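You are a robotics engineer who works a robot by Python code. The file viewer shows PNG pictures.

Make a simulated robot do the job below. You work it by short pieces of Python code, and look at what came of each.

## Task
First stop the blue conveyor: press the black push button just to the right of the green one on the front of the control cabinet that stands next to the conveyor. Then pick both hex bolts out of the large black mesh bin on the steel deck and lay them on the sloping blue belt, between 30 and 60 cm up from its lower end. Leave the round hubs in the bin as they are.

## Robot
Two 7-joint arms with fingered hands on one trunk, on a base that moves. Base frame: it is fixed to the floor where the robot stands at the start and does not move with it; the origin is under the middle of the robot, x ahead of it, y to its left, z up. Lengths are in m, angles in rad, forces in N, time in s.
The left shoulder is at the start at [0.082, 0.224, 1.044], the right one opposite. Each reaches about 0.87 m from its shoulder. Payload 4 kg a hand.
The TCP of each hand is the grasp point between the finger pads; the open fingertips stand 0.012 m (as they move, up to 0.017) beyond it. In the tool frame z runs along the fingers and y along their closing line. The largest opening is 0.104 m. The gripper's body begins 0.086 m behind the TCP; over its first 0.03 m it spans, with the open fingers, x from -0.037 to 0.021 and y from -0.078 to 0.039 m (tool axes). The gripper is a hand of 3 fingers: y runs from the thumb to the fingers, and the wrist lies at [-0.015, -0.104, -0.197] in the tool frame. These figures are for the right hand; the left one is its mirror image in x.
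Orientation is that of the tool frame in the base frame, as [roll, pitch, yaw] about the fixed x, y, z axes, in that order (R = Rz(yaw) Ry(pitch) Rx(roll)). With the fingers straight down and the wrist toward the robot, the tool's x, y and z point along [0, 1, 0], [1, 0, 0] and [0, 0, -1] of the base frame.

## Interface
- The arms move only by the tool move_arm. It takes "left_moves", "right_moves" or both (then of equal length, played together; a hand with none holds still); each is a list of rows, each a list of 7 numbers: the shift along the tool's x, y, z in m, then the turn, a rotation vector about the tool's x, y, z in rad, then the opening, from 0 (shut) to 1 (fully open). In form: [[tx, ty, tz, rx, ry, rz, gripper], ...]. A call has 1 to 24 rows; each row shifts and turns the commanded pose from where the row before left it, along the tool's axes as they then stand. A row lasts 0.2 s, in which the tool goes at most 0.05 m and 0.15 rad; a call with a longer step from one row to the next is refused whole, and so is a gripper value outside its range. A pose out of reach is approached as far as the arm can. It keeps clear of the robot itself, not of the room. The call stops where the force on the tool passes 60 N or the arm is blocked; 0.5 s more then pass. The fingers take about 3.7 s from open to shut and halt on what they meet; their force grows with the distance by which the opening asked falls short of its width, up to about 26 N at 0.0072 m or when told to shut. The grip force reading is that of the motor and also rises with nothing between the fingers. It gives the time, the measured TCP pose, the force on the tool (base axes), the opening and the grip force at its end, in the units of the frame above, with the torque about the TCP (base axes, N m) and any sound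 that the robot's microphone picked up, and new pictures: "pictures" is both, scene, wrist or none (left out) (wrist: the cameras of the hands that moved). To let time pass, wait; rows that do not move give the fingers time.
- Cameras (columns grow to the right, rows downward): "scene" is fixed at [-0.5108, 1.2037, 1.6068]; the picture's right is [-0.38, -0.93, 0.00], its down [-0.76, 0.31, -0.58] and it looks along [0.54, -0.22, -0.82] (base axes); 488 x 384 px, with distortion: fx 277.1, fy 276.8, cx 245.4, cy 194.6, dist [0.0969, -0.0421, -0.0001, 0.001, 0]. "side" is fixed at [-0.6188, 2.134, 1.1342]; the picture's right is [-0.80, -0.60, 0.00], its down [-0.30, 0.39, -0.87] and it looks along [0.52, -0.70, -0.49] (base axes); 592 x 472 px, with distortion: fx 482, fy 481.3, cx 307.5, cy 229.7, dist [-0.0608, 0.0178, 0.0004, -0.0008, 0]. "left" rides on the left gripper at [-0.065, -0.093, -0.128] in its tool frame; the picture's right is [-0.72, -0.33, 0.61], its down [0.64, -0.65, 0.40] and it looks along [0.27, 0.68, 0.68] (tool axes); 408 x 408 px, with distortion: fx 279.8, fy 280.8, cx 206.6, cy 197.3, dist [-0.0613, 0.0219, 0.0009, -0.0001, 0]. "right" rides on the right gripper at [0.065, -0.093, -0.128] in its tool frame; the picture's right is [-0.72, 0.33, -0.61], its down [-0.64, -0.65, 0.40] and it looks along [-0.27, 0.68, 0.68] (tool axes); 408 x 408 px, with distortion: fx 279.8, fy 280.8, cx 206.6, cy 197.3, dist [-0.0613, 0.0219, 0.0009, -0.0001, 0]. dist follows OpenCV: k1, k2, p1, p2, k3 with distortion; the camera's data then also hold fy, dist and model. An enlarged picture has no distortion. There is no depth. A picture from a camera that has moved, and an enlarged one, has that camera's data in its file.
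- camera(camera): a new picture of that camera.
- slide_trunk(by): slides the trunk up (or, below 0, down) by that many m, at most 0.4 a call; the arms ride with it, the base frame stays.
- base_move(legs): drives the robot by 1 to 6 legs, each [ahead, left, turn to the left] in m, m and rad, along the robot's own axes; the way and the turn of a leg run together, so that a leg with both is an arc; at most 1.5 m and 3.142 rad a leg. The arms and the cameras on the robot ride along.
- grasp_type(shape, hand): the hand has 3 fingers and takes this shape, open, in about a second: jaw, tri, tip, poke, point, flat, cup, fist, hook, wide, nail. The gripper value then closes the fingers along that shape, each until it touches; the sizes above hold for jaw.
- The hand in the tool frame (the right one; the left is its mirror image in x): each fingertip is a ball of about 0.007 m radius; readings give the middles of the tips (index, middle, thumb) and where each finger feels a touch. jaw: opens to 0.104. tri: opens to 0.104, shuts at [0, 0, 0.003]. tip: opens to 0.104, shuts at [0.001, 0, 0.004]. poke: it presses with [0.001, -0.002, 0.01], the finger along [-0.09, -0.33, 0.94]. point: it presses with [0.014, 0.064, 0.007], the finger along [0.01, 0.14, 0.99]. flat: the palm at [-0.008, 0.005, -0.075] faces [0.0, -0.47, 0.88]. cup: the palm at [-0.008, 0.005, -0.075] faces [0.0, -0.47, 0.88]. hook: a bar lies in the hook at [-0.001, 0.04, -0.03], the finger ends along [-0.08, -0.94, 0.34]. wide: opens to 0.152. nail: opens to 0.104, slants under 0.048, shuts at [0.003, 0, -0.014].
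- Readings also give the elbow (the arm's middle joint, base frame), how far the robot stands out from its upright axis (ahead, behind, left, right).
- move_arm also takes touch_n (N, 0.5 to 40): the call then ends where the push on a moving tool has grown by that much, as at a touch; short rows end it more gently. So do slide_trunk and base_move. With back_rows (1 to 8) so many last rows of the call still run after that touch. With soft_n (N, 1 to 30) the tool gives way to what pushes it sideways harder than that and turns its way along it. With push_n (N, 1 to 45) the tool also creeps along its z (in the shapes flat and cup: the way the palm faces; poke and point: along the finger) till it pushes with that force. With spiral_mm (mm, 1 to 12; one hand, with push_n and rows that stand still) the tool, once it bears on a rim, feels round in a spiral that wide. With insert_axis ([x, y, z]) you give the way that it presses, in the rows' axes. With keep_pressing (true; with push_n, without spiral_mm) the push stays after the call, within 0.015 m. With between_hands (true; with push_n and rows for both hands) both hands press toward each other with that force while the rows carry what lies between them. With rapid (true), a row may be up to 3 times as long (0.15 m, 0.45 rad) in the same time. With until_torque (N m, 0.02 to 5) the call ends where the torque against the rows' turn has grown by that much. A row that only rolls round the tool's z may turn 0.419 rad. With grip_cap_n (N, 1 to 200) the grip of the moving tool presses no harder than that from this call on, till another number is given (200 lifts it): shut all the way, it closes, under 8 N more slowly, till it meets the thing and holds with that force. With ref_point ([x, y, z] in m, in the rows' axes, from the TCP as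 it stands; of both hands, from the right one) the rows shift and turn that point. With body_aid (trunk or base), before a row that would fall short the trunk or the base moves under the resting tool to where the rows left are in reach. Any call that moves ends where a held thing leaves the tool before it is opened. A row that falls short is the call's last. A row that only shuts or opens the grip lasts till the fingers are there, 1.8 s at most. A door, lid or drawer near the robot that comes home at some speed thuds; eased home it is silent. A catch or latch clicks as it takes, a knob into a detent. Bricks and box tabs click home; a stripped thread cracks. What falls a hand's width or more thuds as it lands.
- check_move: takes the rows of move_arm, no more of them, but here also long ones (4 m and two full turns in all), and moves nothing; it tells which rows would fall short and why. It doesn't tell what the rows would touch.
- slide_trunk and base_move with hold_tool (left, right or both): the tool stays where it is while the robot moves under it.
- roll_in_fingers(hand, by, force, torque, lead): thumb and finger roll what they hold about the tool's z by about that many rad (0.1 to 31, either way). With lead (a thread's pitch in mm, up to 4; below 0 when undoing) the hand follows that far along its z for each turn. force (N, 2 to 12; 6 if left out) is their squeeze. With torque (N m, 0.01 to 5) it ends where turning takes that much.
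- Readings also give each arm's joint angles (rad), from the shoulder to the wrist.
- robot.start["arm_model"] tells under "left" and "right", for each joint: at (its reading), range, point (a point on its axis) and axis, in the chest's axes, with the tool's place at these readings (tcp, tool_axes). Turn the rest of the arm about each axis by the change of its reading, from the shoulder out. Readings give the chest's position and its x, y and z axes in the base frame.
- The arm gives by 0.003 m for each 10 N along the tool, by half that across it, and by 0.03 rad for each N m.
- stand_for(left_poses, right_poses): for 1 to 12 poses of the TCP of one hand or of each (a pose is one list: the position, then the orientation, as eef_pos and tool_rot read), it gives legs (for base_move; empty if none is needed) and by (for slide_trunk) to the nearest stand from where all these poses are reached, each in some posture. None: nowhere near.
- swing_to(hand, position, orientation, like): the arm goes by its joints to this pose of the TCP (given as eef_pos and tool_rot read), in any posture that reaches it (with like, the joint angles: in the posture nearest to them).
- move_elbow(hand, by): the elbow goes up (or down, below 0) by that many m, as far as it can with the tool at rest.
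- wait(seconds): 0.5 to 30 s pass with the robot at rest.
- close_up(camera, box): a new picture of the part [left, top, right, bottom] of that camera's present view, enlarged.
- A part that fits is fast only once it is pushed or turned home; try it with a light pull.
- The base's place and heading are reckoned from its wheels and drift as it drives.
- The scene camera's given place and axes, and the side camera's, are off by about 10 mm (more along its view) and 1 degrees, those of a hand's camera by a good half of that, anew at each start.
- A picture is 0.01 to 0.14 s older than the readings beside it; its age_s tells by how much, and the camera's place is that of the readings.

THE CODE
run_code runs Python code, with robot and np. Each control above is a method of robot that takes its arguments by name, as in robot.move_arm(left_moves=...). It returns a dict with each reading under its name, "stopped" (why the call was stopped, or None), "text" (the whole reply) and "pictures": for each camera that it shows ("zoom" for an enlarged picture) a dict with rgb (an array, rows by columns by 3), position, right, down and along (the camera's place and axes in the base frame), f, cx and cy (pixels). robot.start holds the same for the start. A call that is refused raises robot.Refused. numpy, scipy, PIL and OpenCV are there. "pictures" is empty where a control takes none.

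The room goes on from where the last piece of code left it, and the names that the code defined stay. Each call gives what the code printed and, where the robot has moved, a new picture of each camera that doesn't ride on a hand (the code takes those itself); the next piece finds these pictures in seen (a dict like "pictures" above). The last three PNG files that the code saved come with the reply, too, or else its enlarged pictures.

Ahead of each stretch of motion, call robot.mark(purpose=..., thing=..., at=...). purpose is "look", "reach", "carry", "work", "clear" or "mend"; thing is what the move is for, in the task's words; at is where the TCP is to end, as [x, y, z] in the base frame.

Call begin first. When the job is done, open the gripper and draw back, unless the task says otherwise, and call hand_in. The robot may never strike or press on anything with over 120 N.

Request:
begin()

```text
The code runs in /workdir/runs/start0.
t: 0.0
left_eef_pos: [0.5721, 0.1152, 0.6325]
left_tool_rot: [3.14, 0.0, 1.573]
left_force: [0.2, 0.5, 0.5]
left_moment: [0.03, 0.0, 0.03]
left_grip_width: 0.1036
left_gripper_force: 0.0
left_shape: jaw
left_fingertips: [[-0.006, 0.0581, 0.0023], [0.011, 0.0593, 0.0041], [-0.0001, -0.0586, 0.0021]]
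left_joint angles: [0.607, 0.684, -0.908, 1.744, 0.349, -1.21, 1.068]
left_elbow: [0.273, 0.3871, 0.8427]
right_eef_pos: [0.5284, -0.3057, 0.5621]
right_tool_rot: [3.139, 0.0, 1.573]
right_force: [1.1, -0.7, 0.0]
right_moment: [-0.01, 0.01, 0.02]
right_grip_width: 0.1035
right_gripper_force: 0.0
right_shape: jaw
right_fingertips: [[0.0062, 0.0589, 0.0038], [-0.0116, 0.0598, 0.0039], [0.0006, -0.0586, 0.0022]]
right_joint angles: [0.194, 0.876, -0.592, 1.726, 0.41, -0.887, 0.737]
right_elbow: [0.1503, -0.458, 0.8314]
trunk travel left (down, up): [-0.455, 0.485]
robot x, y, heading: [0.0011, 0.0014, 0.002]
stands out: [0.649, 0.348, 0.455, 0.548]
chest position: [-0.0079, -0.0118, 1.0426]
chest axes: [[1.0, -0.0001, 0.007], [0.0, 0.9999, 0.012], [-0.007, -0.012, 0.9999]]
at 0 s; pictures: scene, side
```

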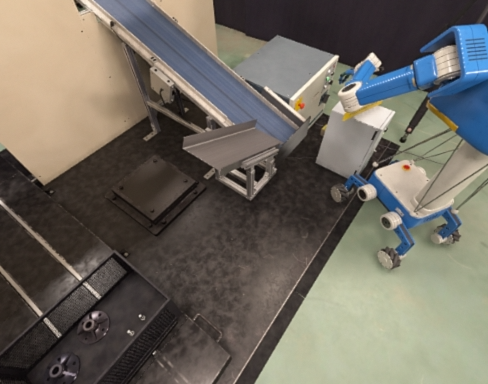

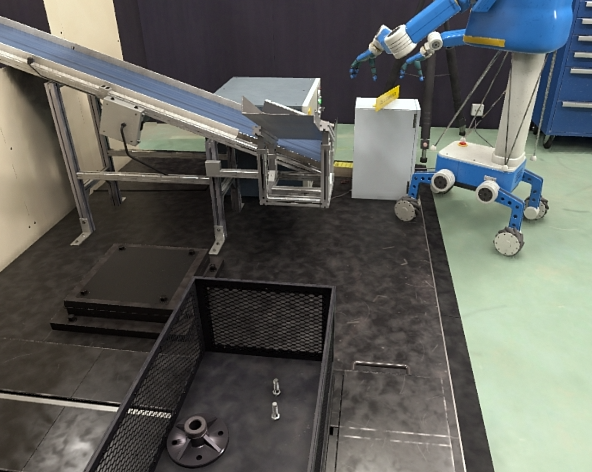

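```python
import numpy as np, cv2
from PIL import Image
print(robot.start.keys())
print(robot.start['arm_model'])
for k,v in robot.start['pictures'].items():
    print(k,{a:b for a,b in v.items() if a!='rgb'})
a=robot.close_up(camera='scene',box=[260,40,400,150])
b=robot.close_up(camera='scene',box=[0,240,200,384])
c=robot.close_up(camera='side',box=[190,50,450,230])
```

```text
dict_keys(['stopped', 'text', 't', 'left_eef_pos', 'left_tool_rot', 'left_force', 'left_moment', 'left_grip_width', 'left_gripper_force', 'left_shape', 'left_fingertips', 'left_joint angles', 'left_elbow', 'right_eef_pos', 'right_tool_rot', 'right_force', 'right_moment', 'right_grip_width', 'right_gripper_force', 'right_shape', 'right_fingertips', 'right_joint angles', 'right_elbow', 'trunk travel left (down, up)', 'robot x, y, heading', 'stands out', 'chest position', 'chest axes', 'pictures', 'arm_model'])
{'left': {'at': [0.60703, 0.68434, -0.90705, 1.74341, 0.34854, -1.20951, 1.06867], 'range': [[-1.15192, 2.96706], [-0.40143, 2.56563], [-2.56563, 2.56563], [0.03491, 2.51327], [-2.86234, 2.86234], [-2.00713, 2.00713], [-3.00197, 3.00197]], 'point': [[0.0773, 0.1674, -0.0038], [0.0891, 0.2364, -0.0012], [0.1394, 0.2916, -0.0614], [0.2771, 0.3987, -0.2052], [0.3548, 0.3281, -0.2241], [0.4797, 0.1499, -0.2238], [0.5122, 0.1489, -0.2681]], 'axis': [[-0.002, -0.9588, -0.2841], [0.8252, -0.162, 0.5411], [-0.5244, -0.5758, 0.6273], [-0.5206, -0.3661, -0.7713], [-0.5737, 0.8191, -0.0015], [-0.7053, -0.4949, -0.5076], [-0.5924, 0.0181, 0.8054]], 'slides': [False, False, False, False, False, False, False], 'tcp': [0.5818, 0.1302, -0.4218], 'tool_axes': [[-0.0019, 0.9997, -0.0239], [0.9999, 0.0016, -0.0118], [-0.0117, -0.0239, -0.9996]]}, 'right': {'at': [0.19443, 0.87633, -0.59132, 1.72683, 0.40928, -0.8875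, 0.73705], 'range': [[-1.15192, 2.96706], [-0.40143, 2.56563], [-2.56563, 2.56563], [0.03491, 2.51327], [-2.86234, 2.86234], [-2.00713, 2.00713], [-3.00197, 3.00197]], 'point': [[0.0773, -0.1426, -0.0001], [0.0813, -0.2124, 0.0011], [0.0964, -0.2865, -0.0581], [0.1579, -0.4471, -0.2047], [0.2523, -0.4151, -0.2429], [0.4342, -0.3025, -0.2823], [0.4668, -0.3035, -0.3266]], 'axis': [[0.0022, -0.9517, 0.3069], [-0.9824, -0.0593, -0.177], [0.1577, -0.7712, -0.6168], [0.4647, -0.4931, 0.7354], [0.8362, 0.5176, -0.1813], [0.5422, -0.7307, 0.4149], [0.5918, -0.0185, -0.8059]], 'slides': [False, False, False, False, False, False, False], 'tcp': [0.5362, -0.292, -0.4812], 'tool_axes': [[-0.0006, 0.9997, -0.0234], [0.9999, 0.0003, -0.0125], [-0.0125, -0.0234, -0.9996]]}}
scene {'position': array([-0.5108,  1.2037,  1.6068]), 'right': array([-0.3752, -0.927 ,  0.    ]), 'down': array([-0.7565,  0.3062, -0.5779]), 'along': array([ 0.5357, -0.2168, -0.8161]), 'f': 277.1, 'cx': 245.4, 'cy': 194.6, 'fy': 276.8, 'dist': array([ 0.0969, -0.0421, -0.0001,  0.001 ,  0.    ]), 'model': 'radial', 'age_s': 0.029}
right {'position': array([ 0.4354, -0.2401,  0.6904]), 'right': array([ 0.3241, -0.7203,  0.6133]), 'down': array([-0.652 , -0.6398, -0.4068]), 'along': array([ 0.6854, -0.268 , -0.677 ]), 'f': 279.8, 'cx': 206.6, 'cy': 197.3, 'fy': 280.8, 'dist': array([-0.0613,  0.0219,  0.0009, -0.0001,  0.    ]), 'model': 'radial', 'age_s': 0.032}
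left {'position': array([0.4805, 0.05  , 0.7602]), 'right': array([-0.3234, -0.7204, -0.6136]), 'down': array([-0.6543,  0.6387, -0.405 ]), 'along': array([ 0.6837,  0.2705, -0.6778]), 'f': 279.8, 'cx': 206.6, 'cy': 197.3, 'fy': 280.8, 'dist': array([-0.0613,  0.0219,  0.0009, -0.0001,  0.    ]), 'model': 'radial', 'age_s': 0.025}
side {'position': array([-0.6188,  2.134 ,  1.1342]), 'right': array([-0.7995, -0.6006,  0.    ]), 'down': array([-0.2959,  0.3939, -0.8702]), 'along': array([ 0.5227, -0.6958, -0.4926]), 'f': 482.0, 'cx': 307.5, 'cy': 229.7, 'fy': 481.3, 'dist': array([-0.0608,  0.0178,  0.0004, -0.0008,  0.    ]), 'model': 'radial', 'age_s': 0.036}
at 0 s; pictures: 002_zoom.png, 003_zoom.png, 004_zoom.png
```

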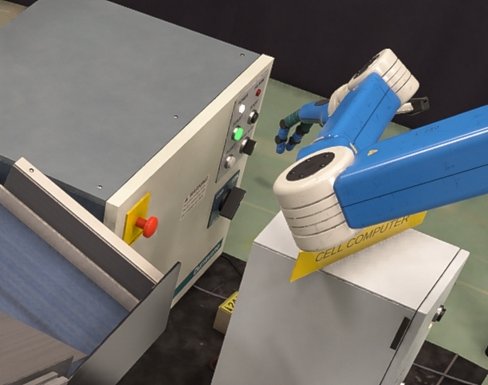

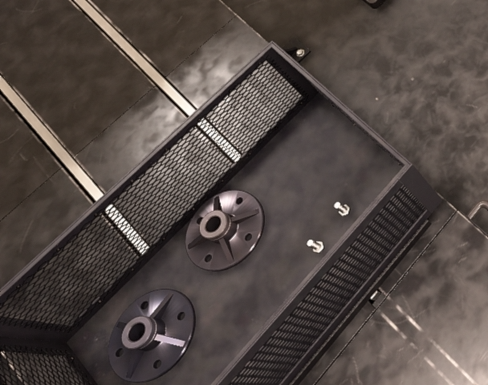

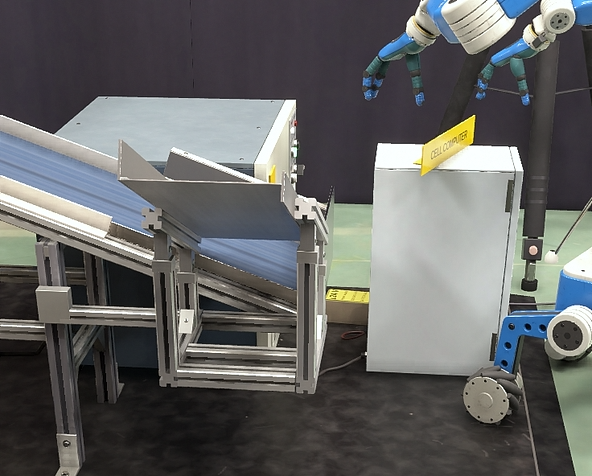

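```python
L=robot.camera(camera='left'); R=robot.camera(camera='right')
print(L['text'])
def up(p,name,s=2):
    Image.fromarray(p['rgb']).resize((p['rgb'].shape[1]*s,p['rgb'].shape[0]*s),Image.LANCZOS).save(name)
up(L['pictures']['left'],'l.png'); up(R['pictures']['right'],'r.png')
print({k:v for k,v in a['pictures']['zoom'].items() if k!='rgb'})
```

```text
taken
{'position': array([-0.5108,  1.2037,  1.6068]), 'right': array([-0.3752, -0.927 ,  0.    ]), 'down': array([-0.7565,  0.3062, -0.5779]), 'along': array([ 0.5357, -0.2168, -0.8161]), 'f': 992.6, 'cx': -50.7, 'cy': 540.7, 'age_s': 0.029}
at 0 s; pictures: l.png, r.png
```

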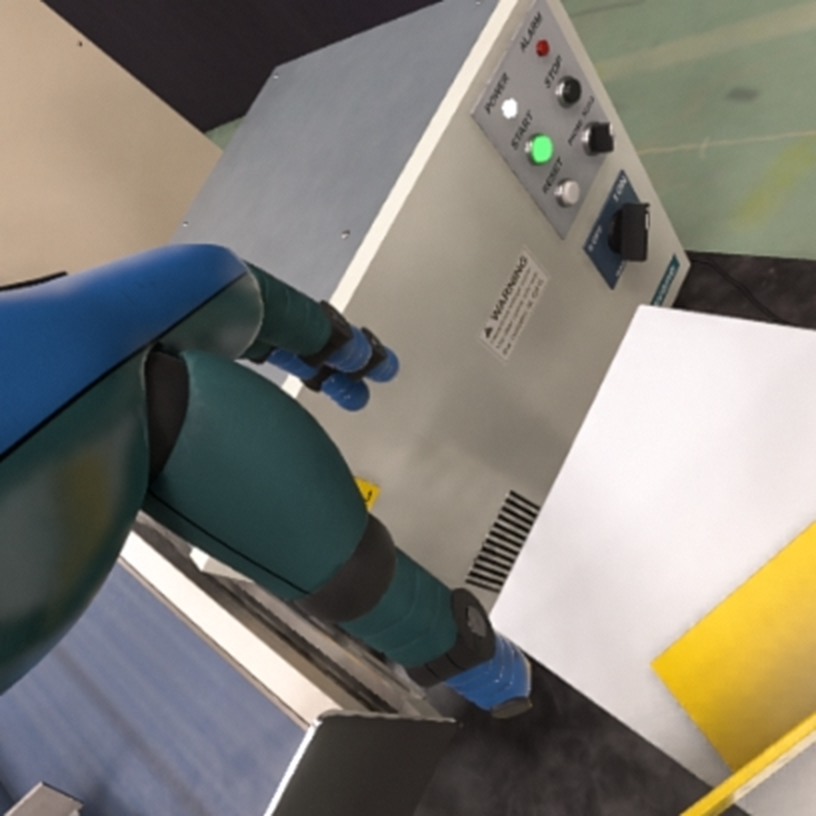

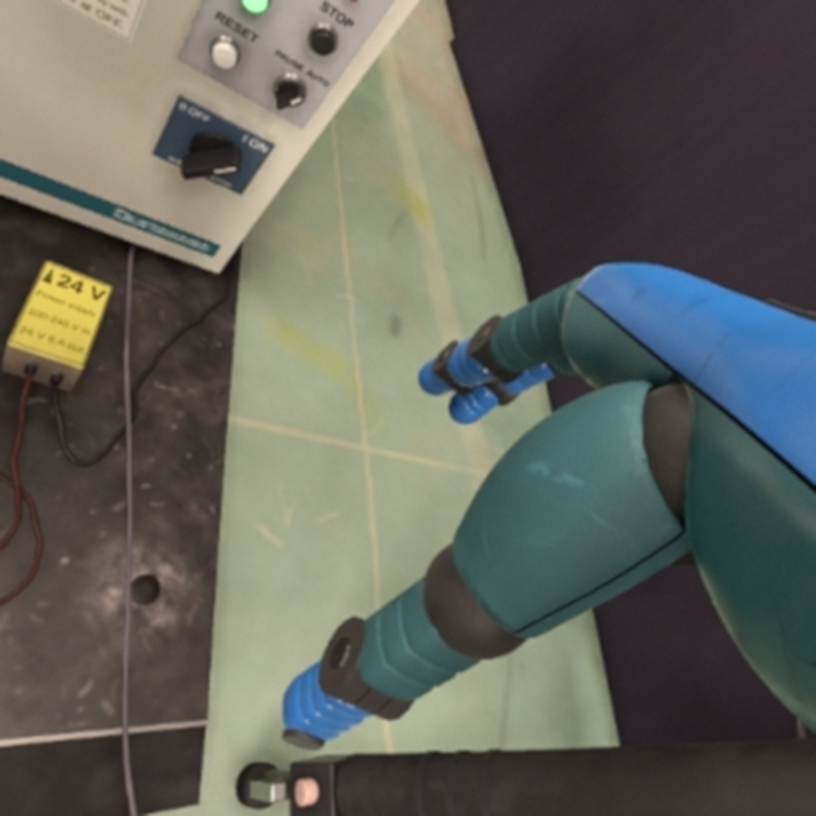

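```python
def ray(p,uv):
    u,v=uv
    fx=p['f']; fy=p.get('fy',fx)
    if 'dist' in p and p['dist'] is not None:
        K=np.array([[fx,0,p['cx']],[0,fy,p['cy']],[0,0,1.]])
        x,y=cv2.undistortPoints(np.array([[[u,v]]],float),K,np.array(p['dist'],float))[0,0]
    else: x,y=(u-p['cx'])/fx,(v-p['cy'])/fy
    d=x*np.array(p['right'])+y*np.array(p['down'])+np.array(p['along'])
    return np.array(p['position'],float),d/np.linalg.norm(d)
def tri(*obs):
    A=np.zeros((3,3));b=np.zeros(3);rs=[ray(p,uv) for p,uv in obs]
    for o,d in rs:
        M=np.eye(3)-np.outer(d,d);A+=M;b+=M@o
    X=np.linalg.solve(A,b)
    return X.round(4),[round(float(np.linalg.norm(np.cross(X-o,d))),4) for o,d in rs]
def onz(p,uv,z):
    o,d=ray(p,uv);return (o+d*(z-o[2])/d[2]).round(4)
def proj(p,X):
    X=np.array(X,float)-p['position'];c=np.array([X@p['right'],X@p['down'],X@p['along']])
    fx=p['f']; fy=p.get('fy',fx)
    K=np.array([[fx,0,p['cx']],[0,fy,p['cy']],[0,0,1.]])
    return cv2.projectPoints(c[None],np.zeros(3),np.zeros(3),K,np.array(p.get('dist',np.zeros(5)),float))[0][0,0]
def zoom(cam,box,name=None,s=2):
    p=robot.close_up(camera=cam,box=box)['pictures']['zoom']
    if name: up(p,name,s)
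    return p
S0=robot.start['pictures']['scene'];D0=robot.start['pictures']['side'];L0=L['pictures']['left'];R0=R['pictures']['right']
zl=zoom('left',[230,0,340,110],'zl.png')
zr=zoom('right',[90,0,200,110],'zr.png')
zs=zoom('scene',[305,55,355,105],'zs.png')
print(zl['rgb'].shape,zs['rgb'].shape)
```

```text
(408, 408, 3) (385, 488, 3)
at 0 s; pictures: zl.png, zr.png, zs.png
```

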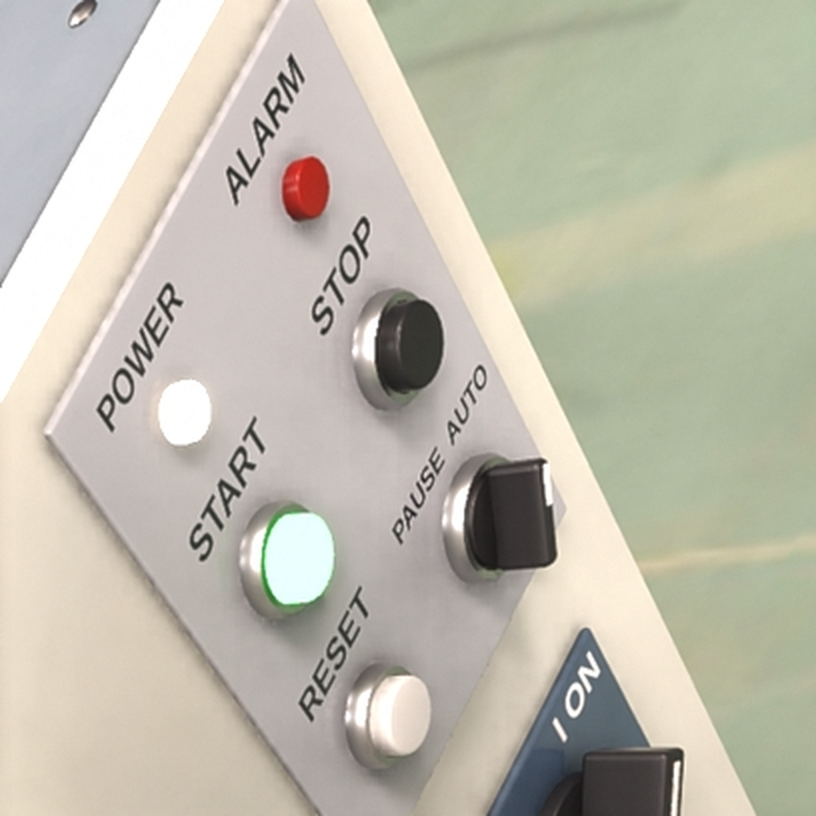

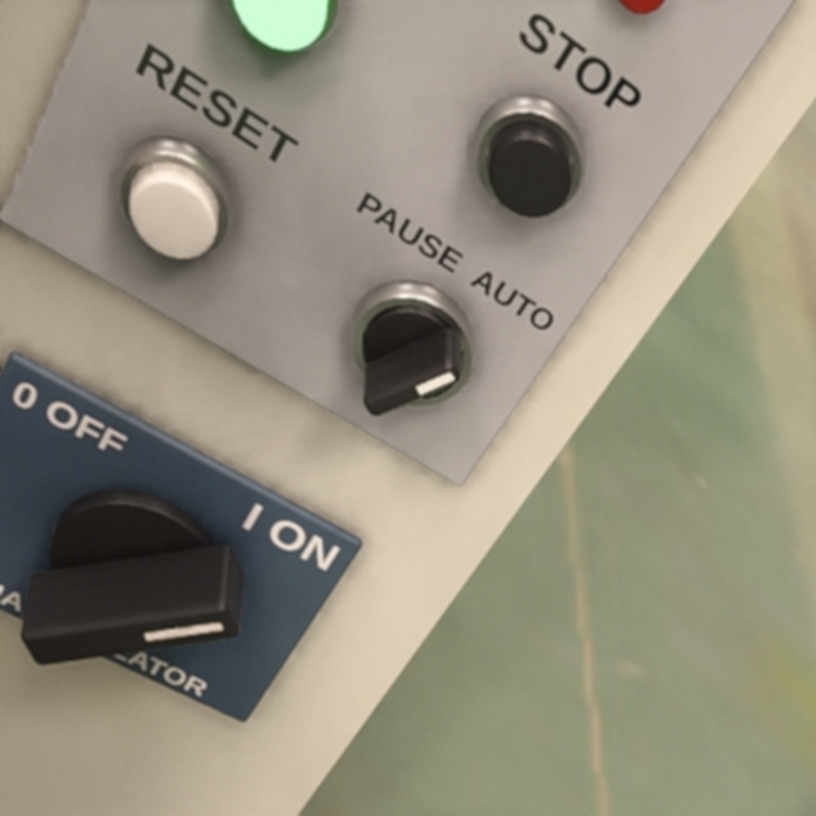

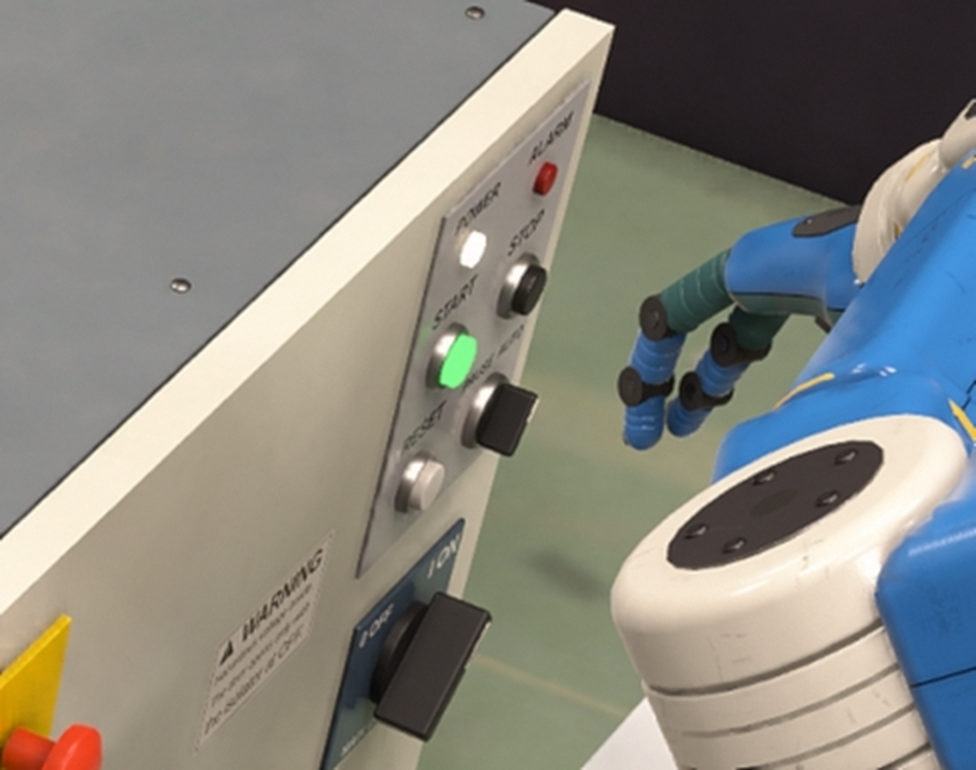

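```python
h=lambda u,v,s=2:((u+.5)/s-.5,(v+.5)/s-.5)
print('stop',tri((zl,h(420,343)),(zr,h(531,178))),tri((zl,h(420,343)),(zr,h(531,178)),(zs,h(535,290))))
print('reset',tri((zl,h(410,715)),(zr,h(175,218))),tri((zl,h(410,715)),(zr,h(175,218)),(zs,h(432,484))))
print('plate br',tri((zl,h(565,513)),(zr,h(461,485))))
print('blue tr',tri((zl,h(586,628)),(zr,h(361,541))),tri((zl,h(586,628)),(zr,h(361,541)),(zs,h(463,518))))
print('start',tri((zl,h(303,557)),(zs,h(462,361))))
print('alarm',tri((zl,h(314,186)),(zs,h(549,178))))
print('plate tl',tri((zl,h(48,432)),(zs,h(444,214))))
print('plate bl',tri((L0,h(562,238)),(zr,h(0,217))),tri((L0,h(562,238)),(zr,h(0,217)),(zs,h(359,577))))
print('bottom corner',tri((L0,h(689,265)),(R0,h(220,272))))
print('warn br',tri((L0,h(549,279)),(R0,h(128,37))))
for n,p in [('right idx',[0.5284+0.0589,-0.3057+0.0062,0.5621-.0038]),('right mid',[0.5284+0.0598,-0.3057-0.0116,0.5621-.0039])]:
    print(n,proj(zs,p)*2, proj(R0,p)*2)
print('left', proj(L0,[0.5721+.0581,0.1152-.006,0.6325-.0023])*2, proj(L0,[0.5721+.0593,0.1152+.011,0.6325-.0041])*2)
z1=zoom('side',[330,0,592,260],'z1.png')
z2=zoom('scene',[290,20,488,280],'z2.png')
z3=zoom('scene',[150,20,350,210],'z3.png')
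```

```text
stop (array([ 0.9821, -0.1061,  0.4225]), [0.0027, 0.0027]) (array([ 1.0101, -0.1057,  0.4166]), [0.0111, 0.0116, 0.018])
reset (array([ 0.9434, -0.0455,  0.3611]), [0.0027, 0.0027]) (array([ 0.9675, -0.0424,  0.3551]), [0.0111, 0.0118, 0.0195])
plate br (array([ 1.0078, -0.1281,  0.3235]), [0.0029, 0.0029])
blue tr (array([ 0.9971, -0.1148,  0.2906]), [0.0037, 0.0037]) (array([ 1.0224, -0.1138,  0.2833]), [0.0107, 0.0132, 0.0204])
start (array([ 0.995 , -0.0549,  0.4072]), [0.0118, 0.0118])
alarm (array([ 1.0575, -0.126 ,  0.4499]), [0.0102, 0.0102])
plate tl (array([ 0.9951, -0.0203,  0.4903]), [0.0099, 0.0099])
plate bl (array([ 0.9372, -0.0092,  0.3291]), [0.0047, 0.0047]) (array([ 0.9582, -0.0052,  0.3229]), [0.0087, 0.0128, 0.0175])
bottom corner (array([ 1.0144, -0.1403,  0.0501]), [0.0049, 0.0049])
warn br (array([0.9126, 0.0285, 0.3237]), [0.0026, 0.0026])
right idx [1611.99539655  460.73213629] [442.57713491 375.04552661]
right mid [1645.87831894  449.95344422] [475.77540237 403.86510224]
left [382.60386417 374.24286933] [353.31056414 403.3332745 ]
at 0 s; pictures: z1.png, z2.png, z3.png
```

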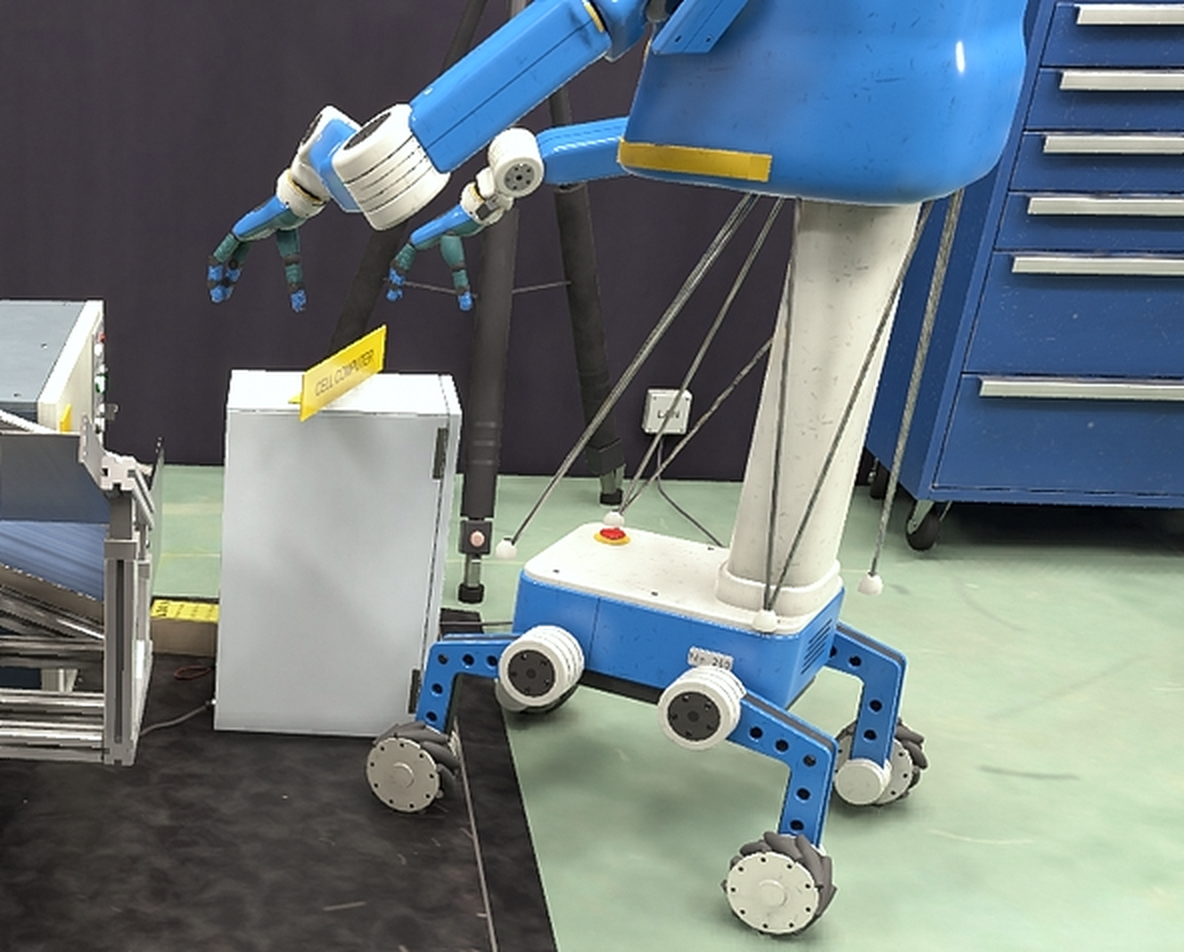

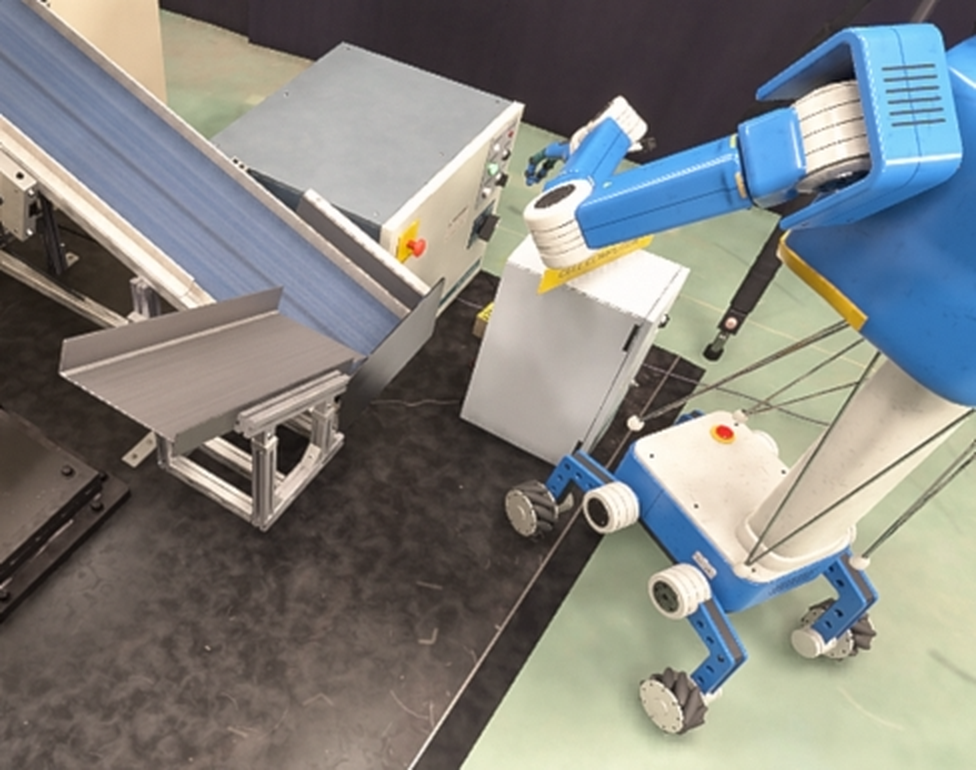

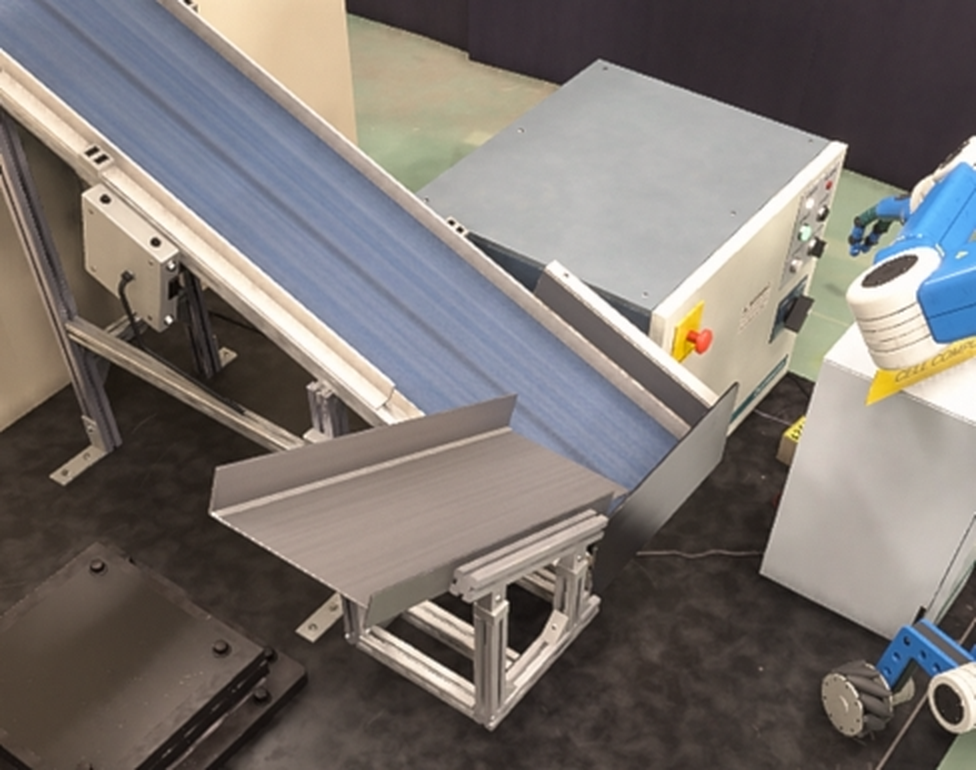

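```python
fl=zoom('left',[140,140,240,240],'fl.png')
fr=zoom('right',[190,140,290,240],'fr.png')
fd=zoom('side',[340,30,440,110],'fd.png')
```

```text
at 0 s; pictures: fl.png, fr.png, fd.png
```

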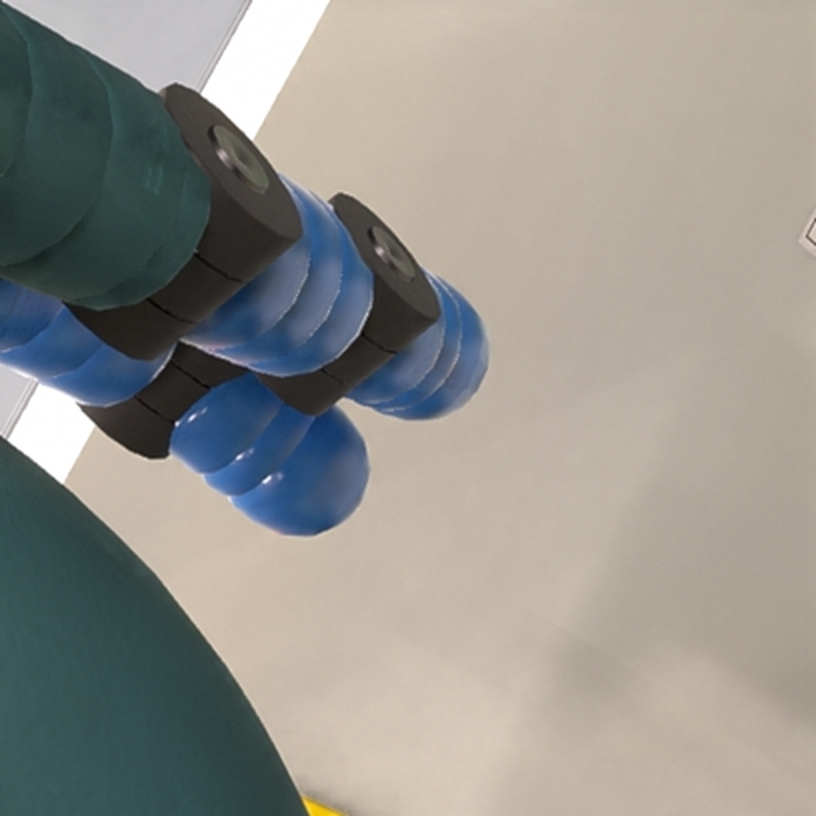

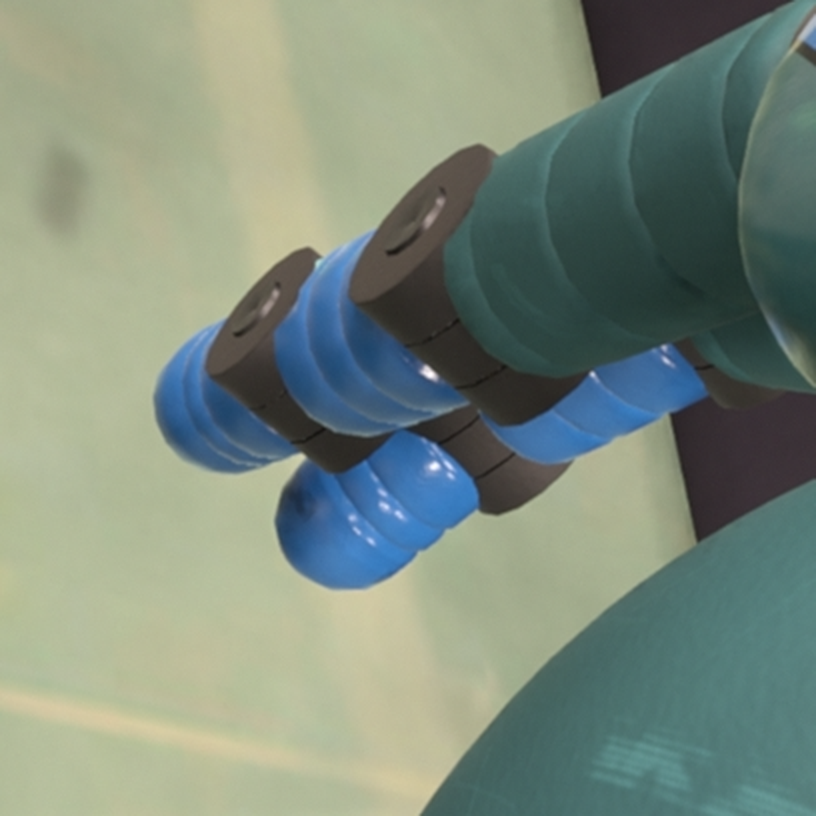

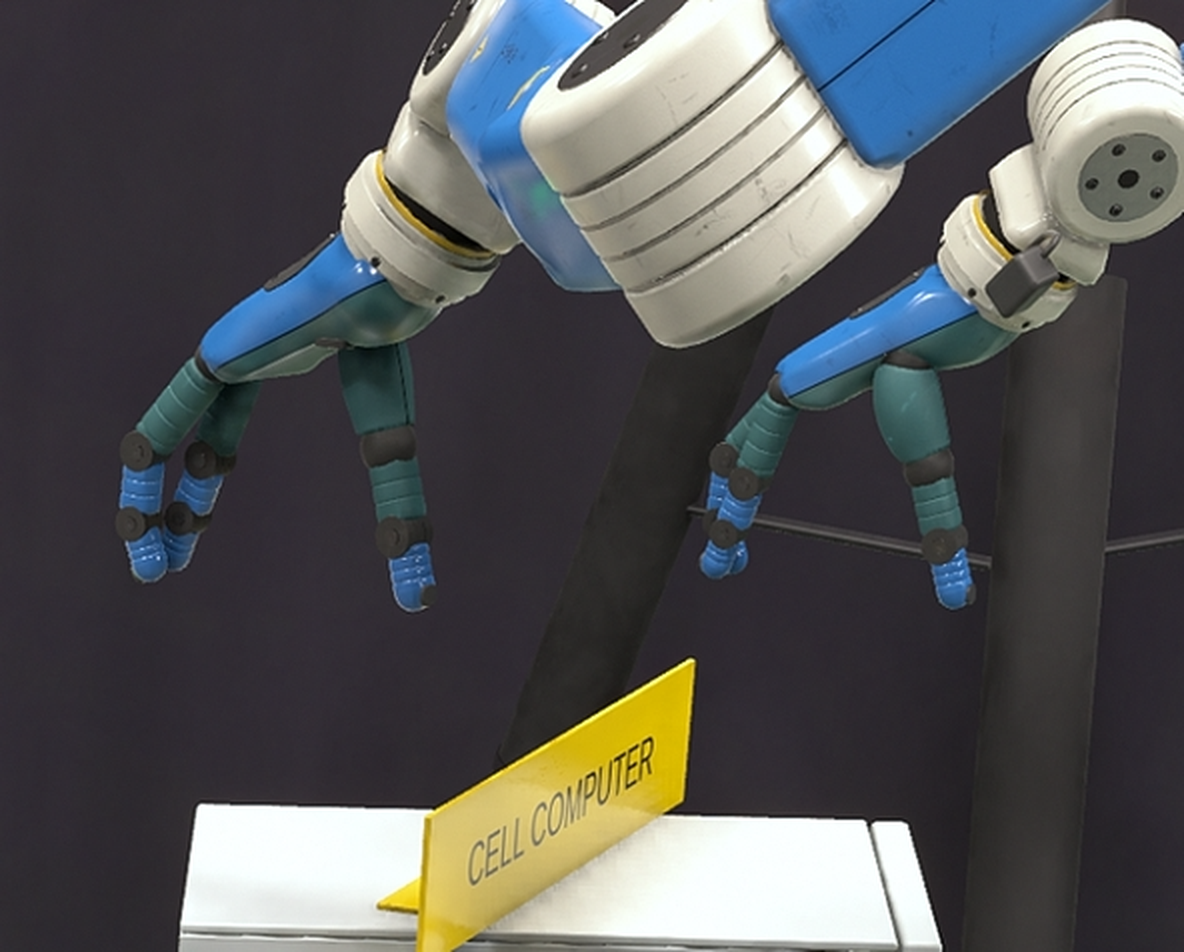

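```python
gl=zoom('left',[208,140,408,408],'gl.png')
gs=zoom('scene',[305,85,405,185],'gs.png')
gd=zoom('side',[290,65,440,215],'gd.png')
```

```text
at 0 s; pictures: gl.png, gs.png, gd.png
```

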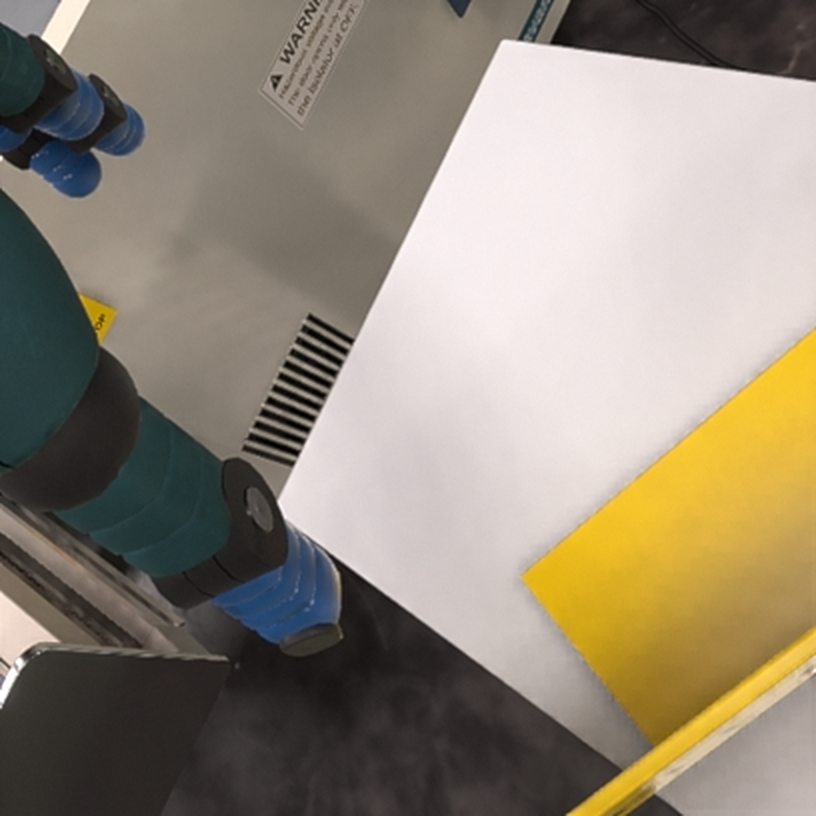

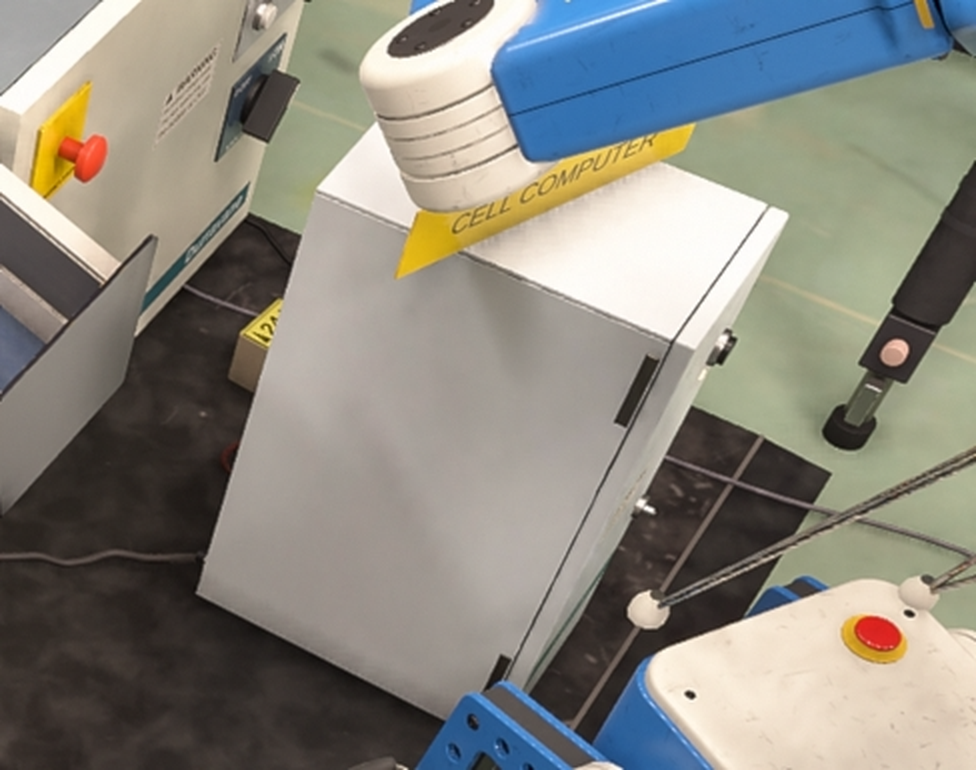

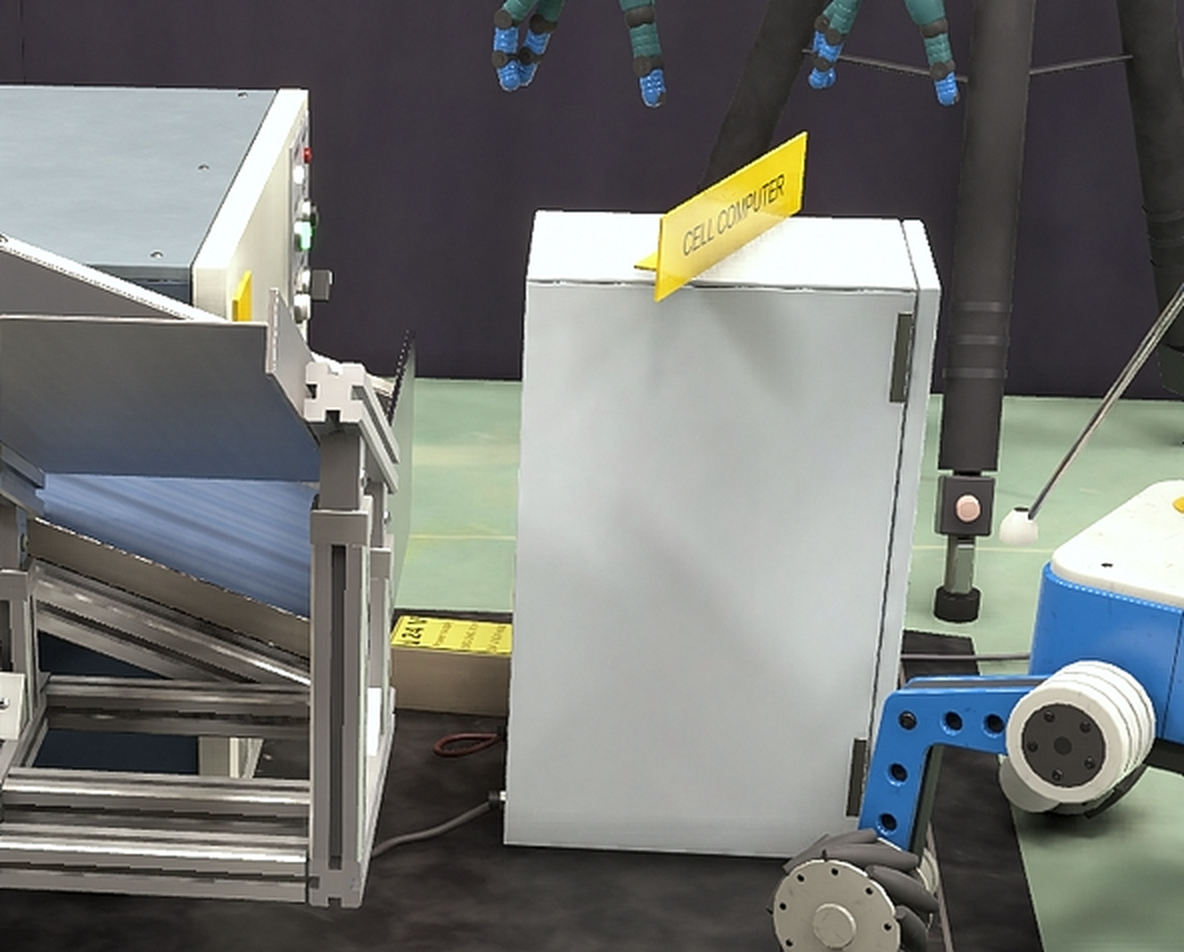

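```python
bs=zoom('scene',[60,240,240,384],'bs.png')
bd=zoom('side',[150,260,420,472],'bd.png')
gr=zoom('right',[0,100,308,408],'gr.png')
```

```text
at 0 s; pictures: bs.png, bd.png, gr.png
```

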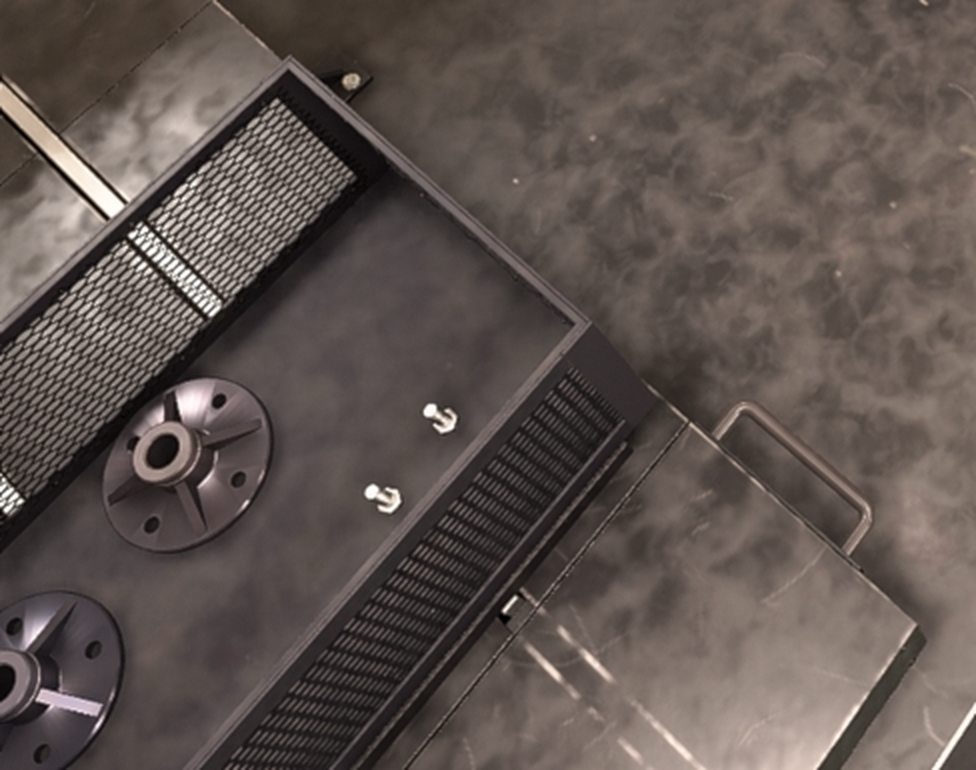

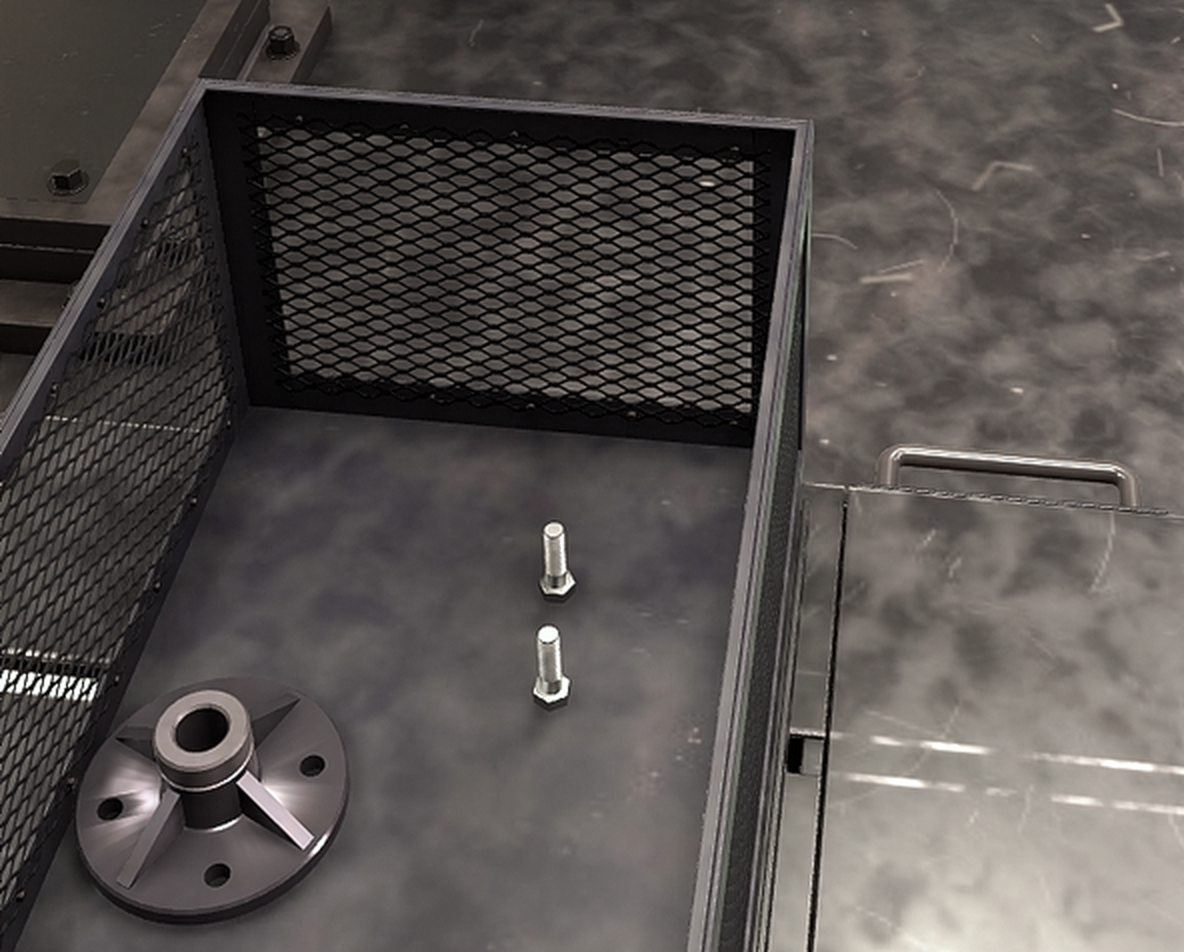

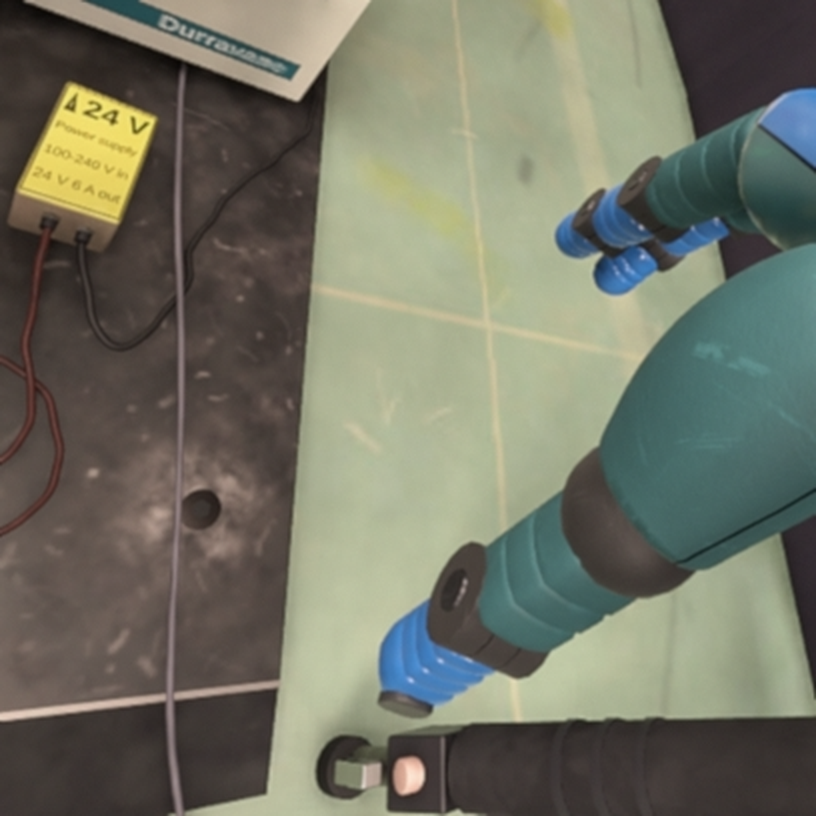

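```python
bs2=zoom('scene',[110,303,162,345],'bs2.png')
bd2=zoom('side',[235,365,315,430],'bd2.png')
cd=zoom('side',[0,0,400,340],'cd.png')
```

```text
at 0 s; pictures: bs2.png, bd2.png, cd.png
```

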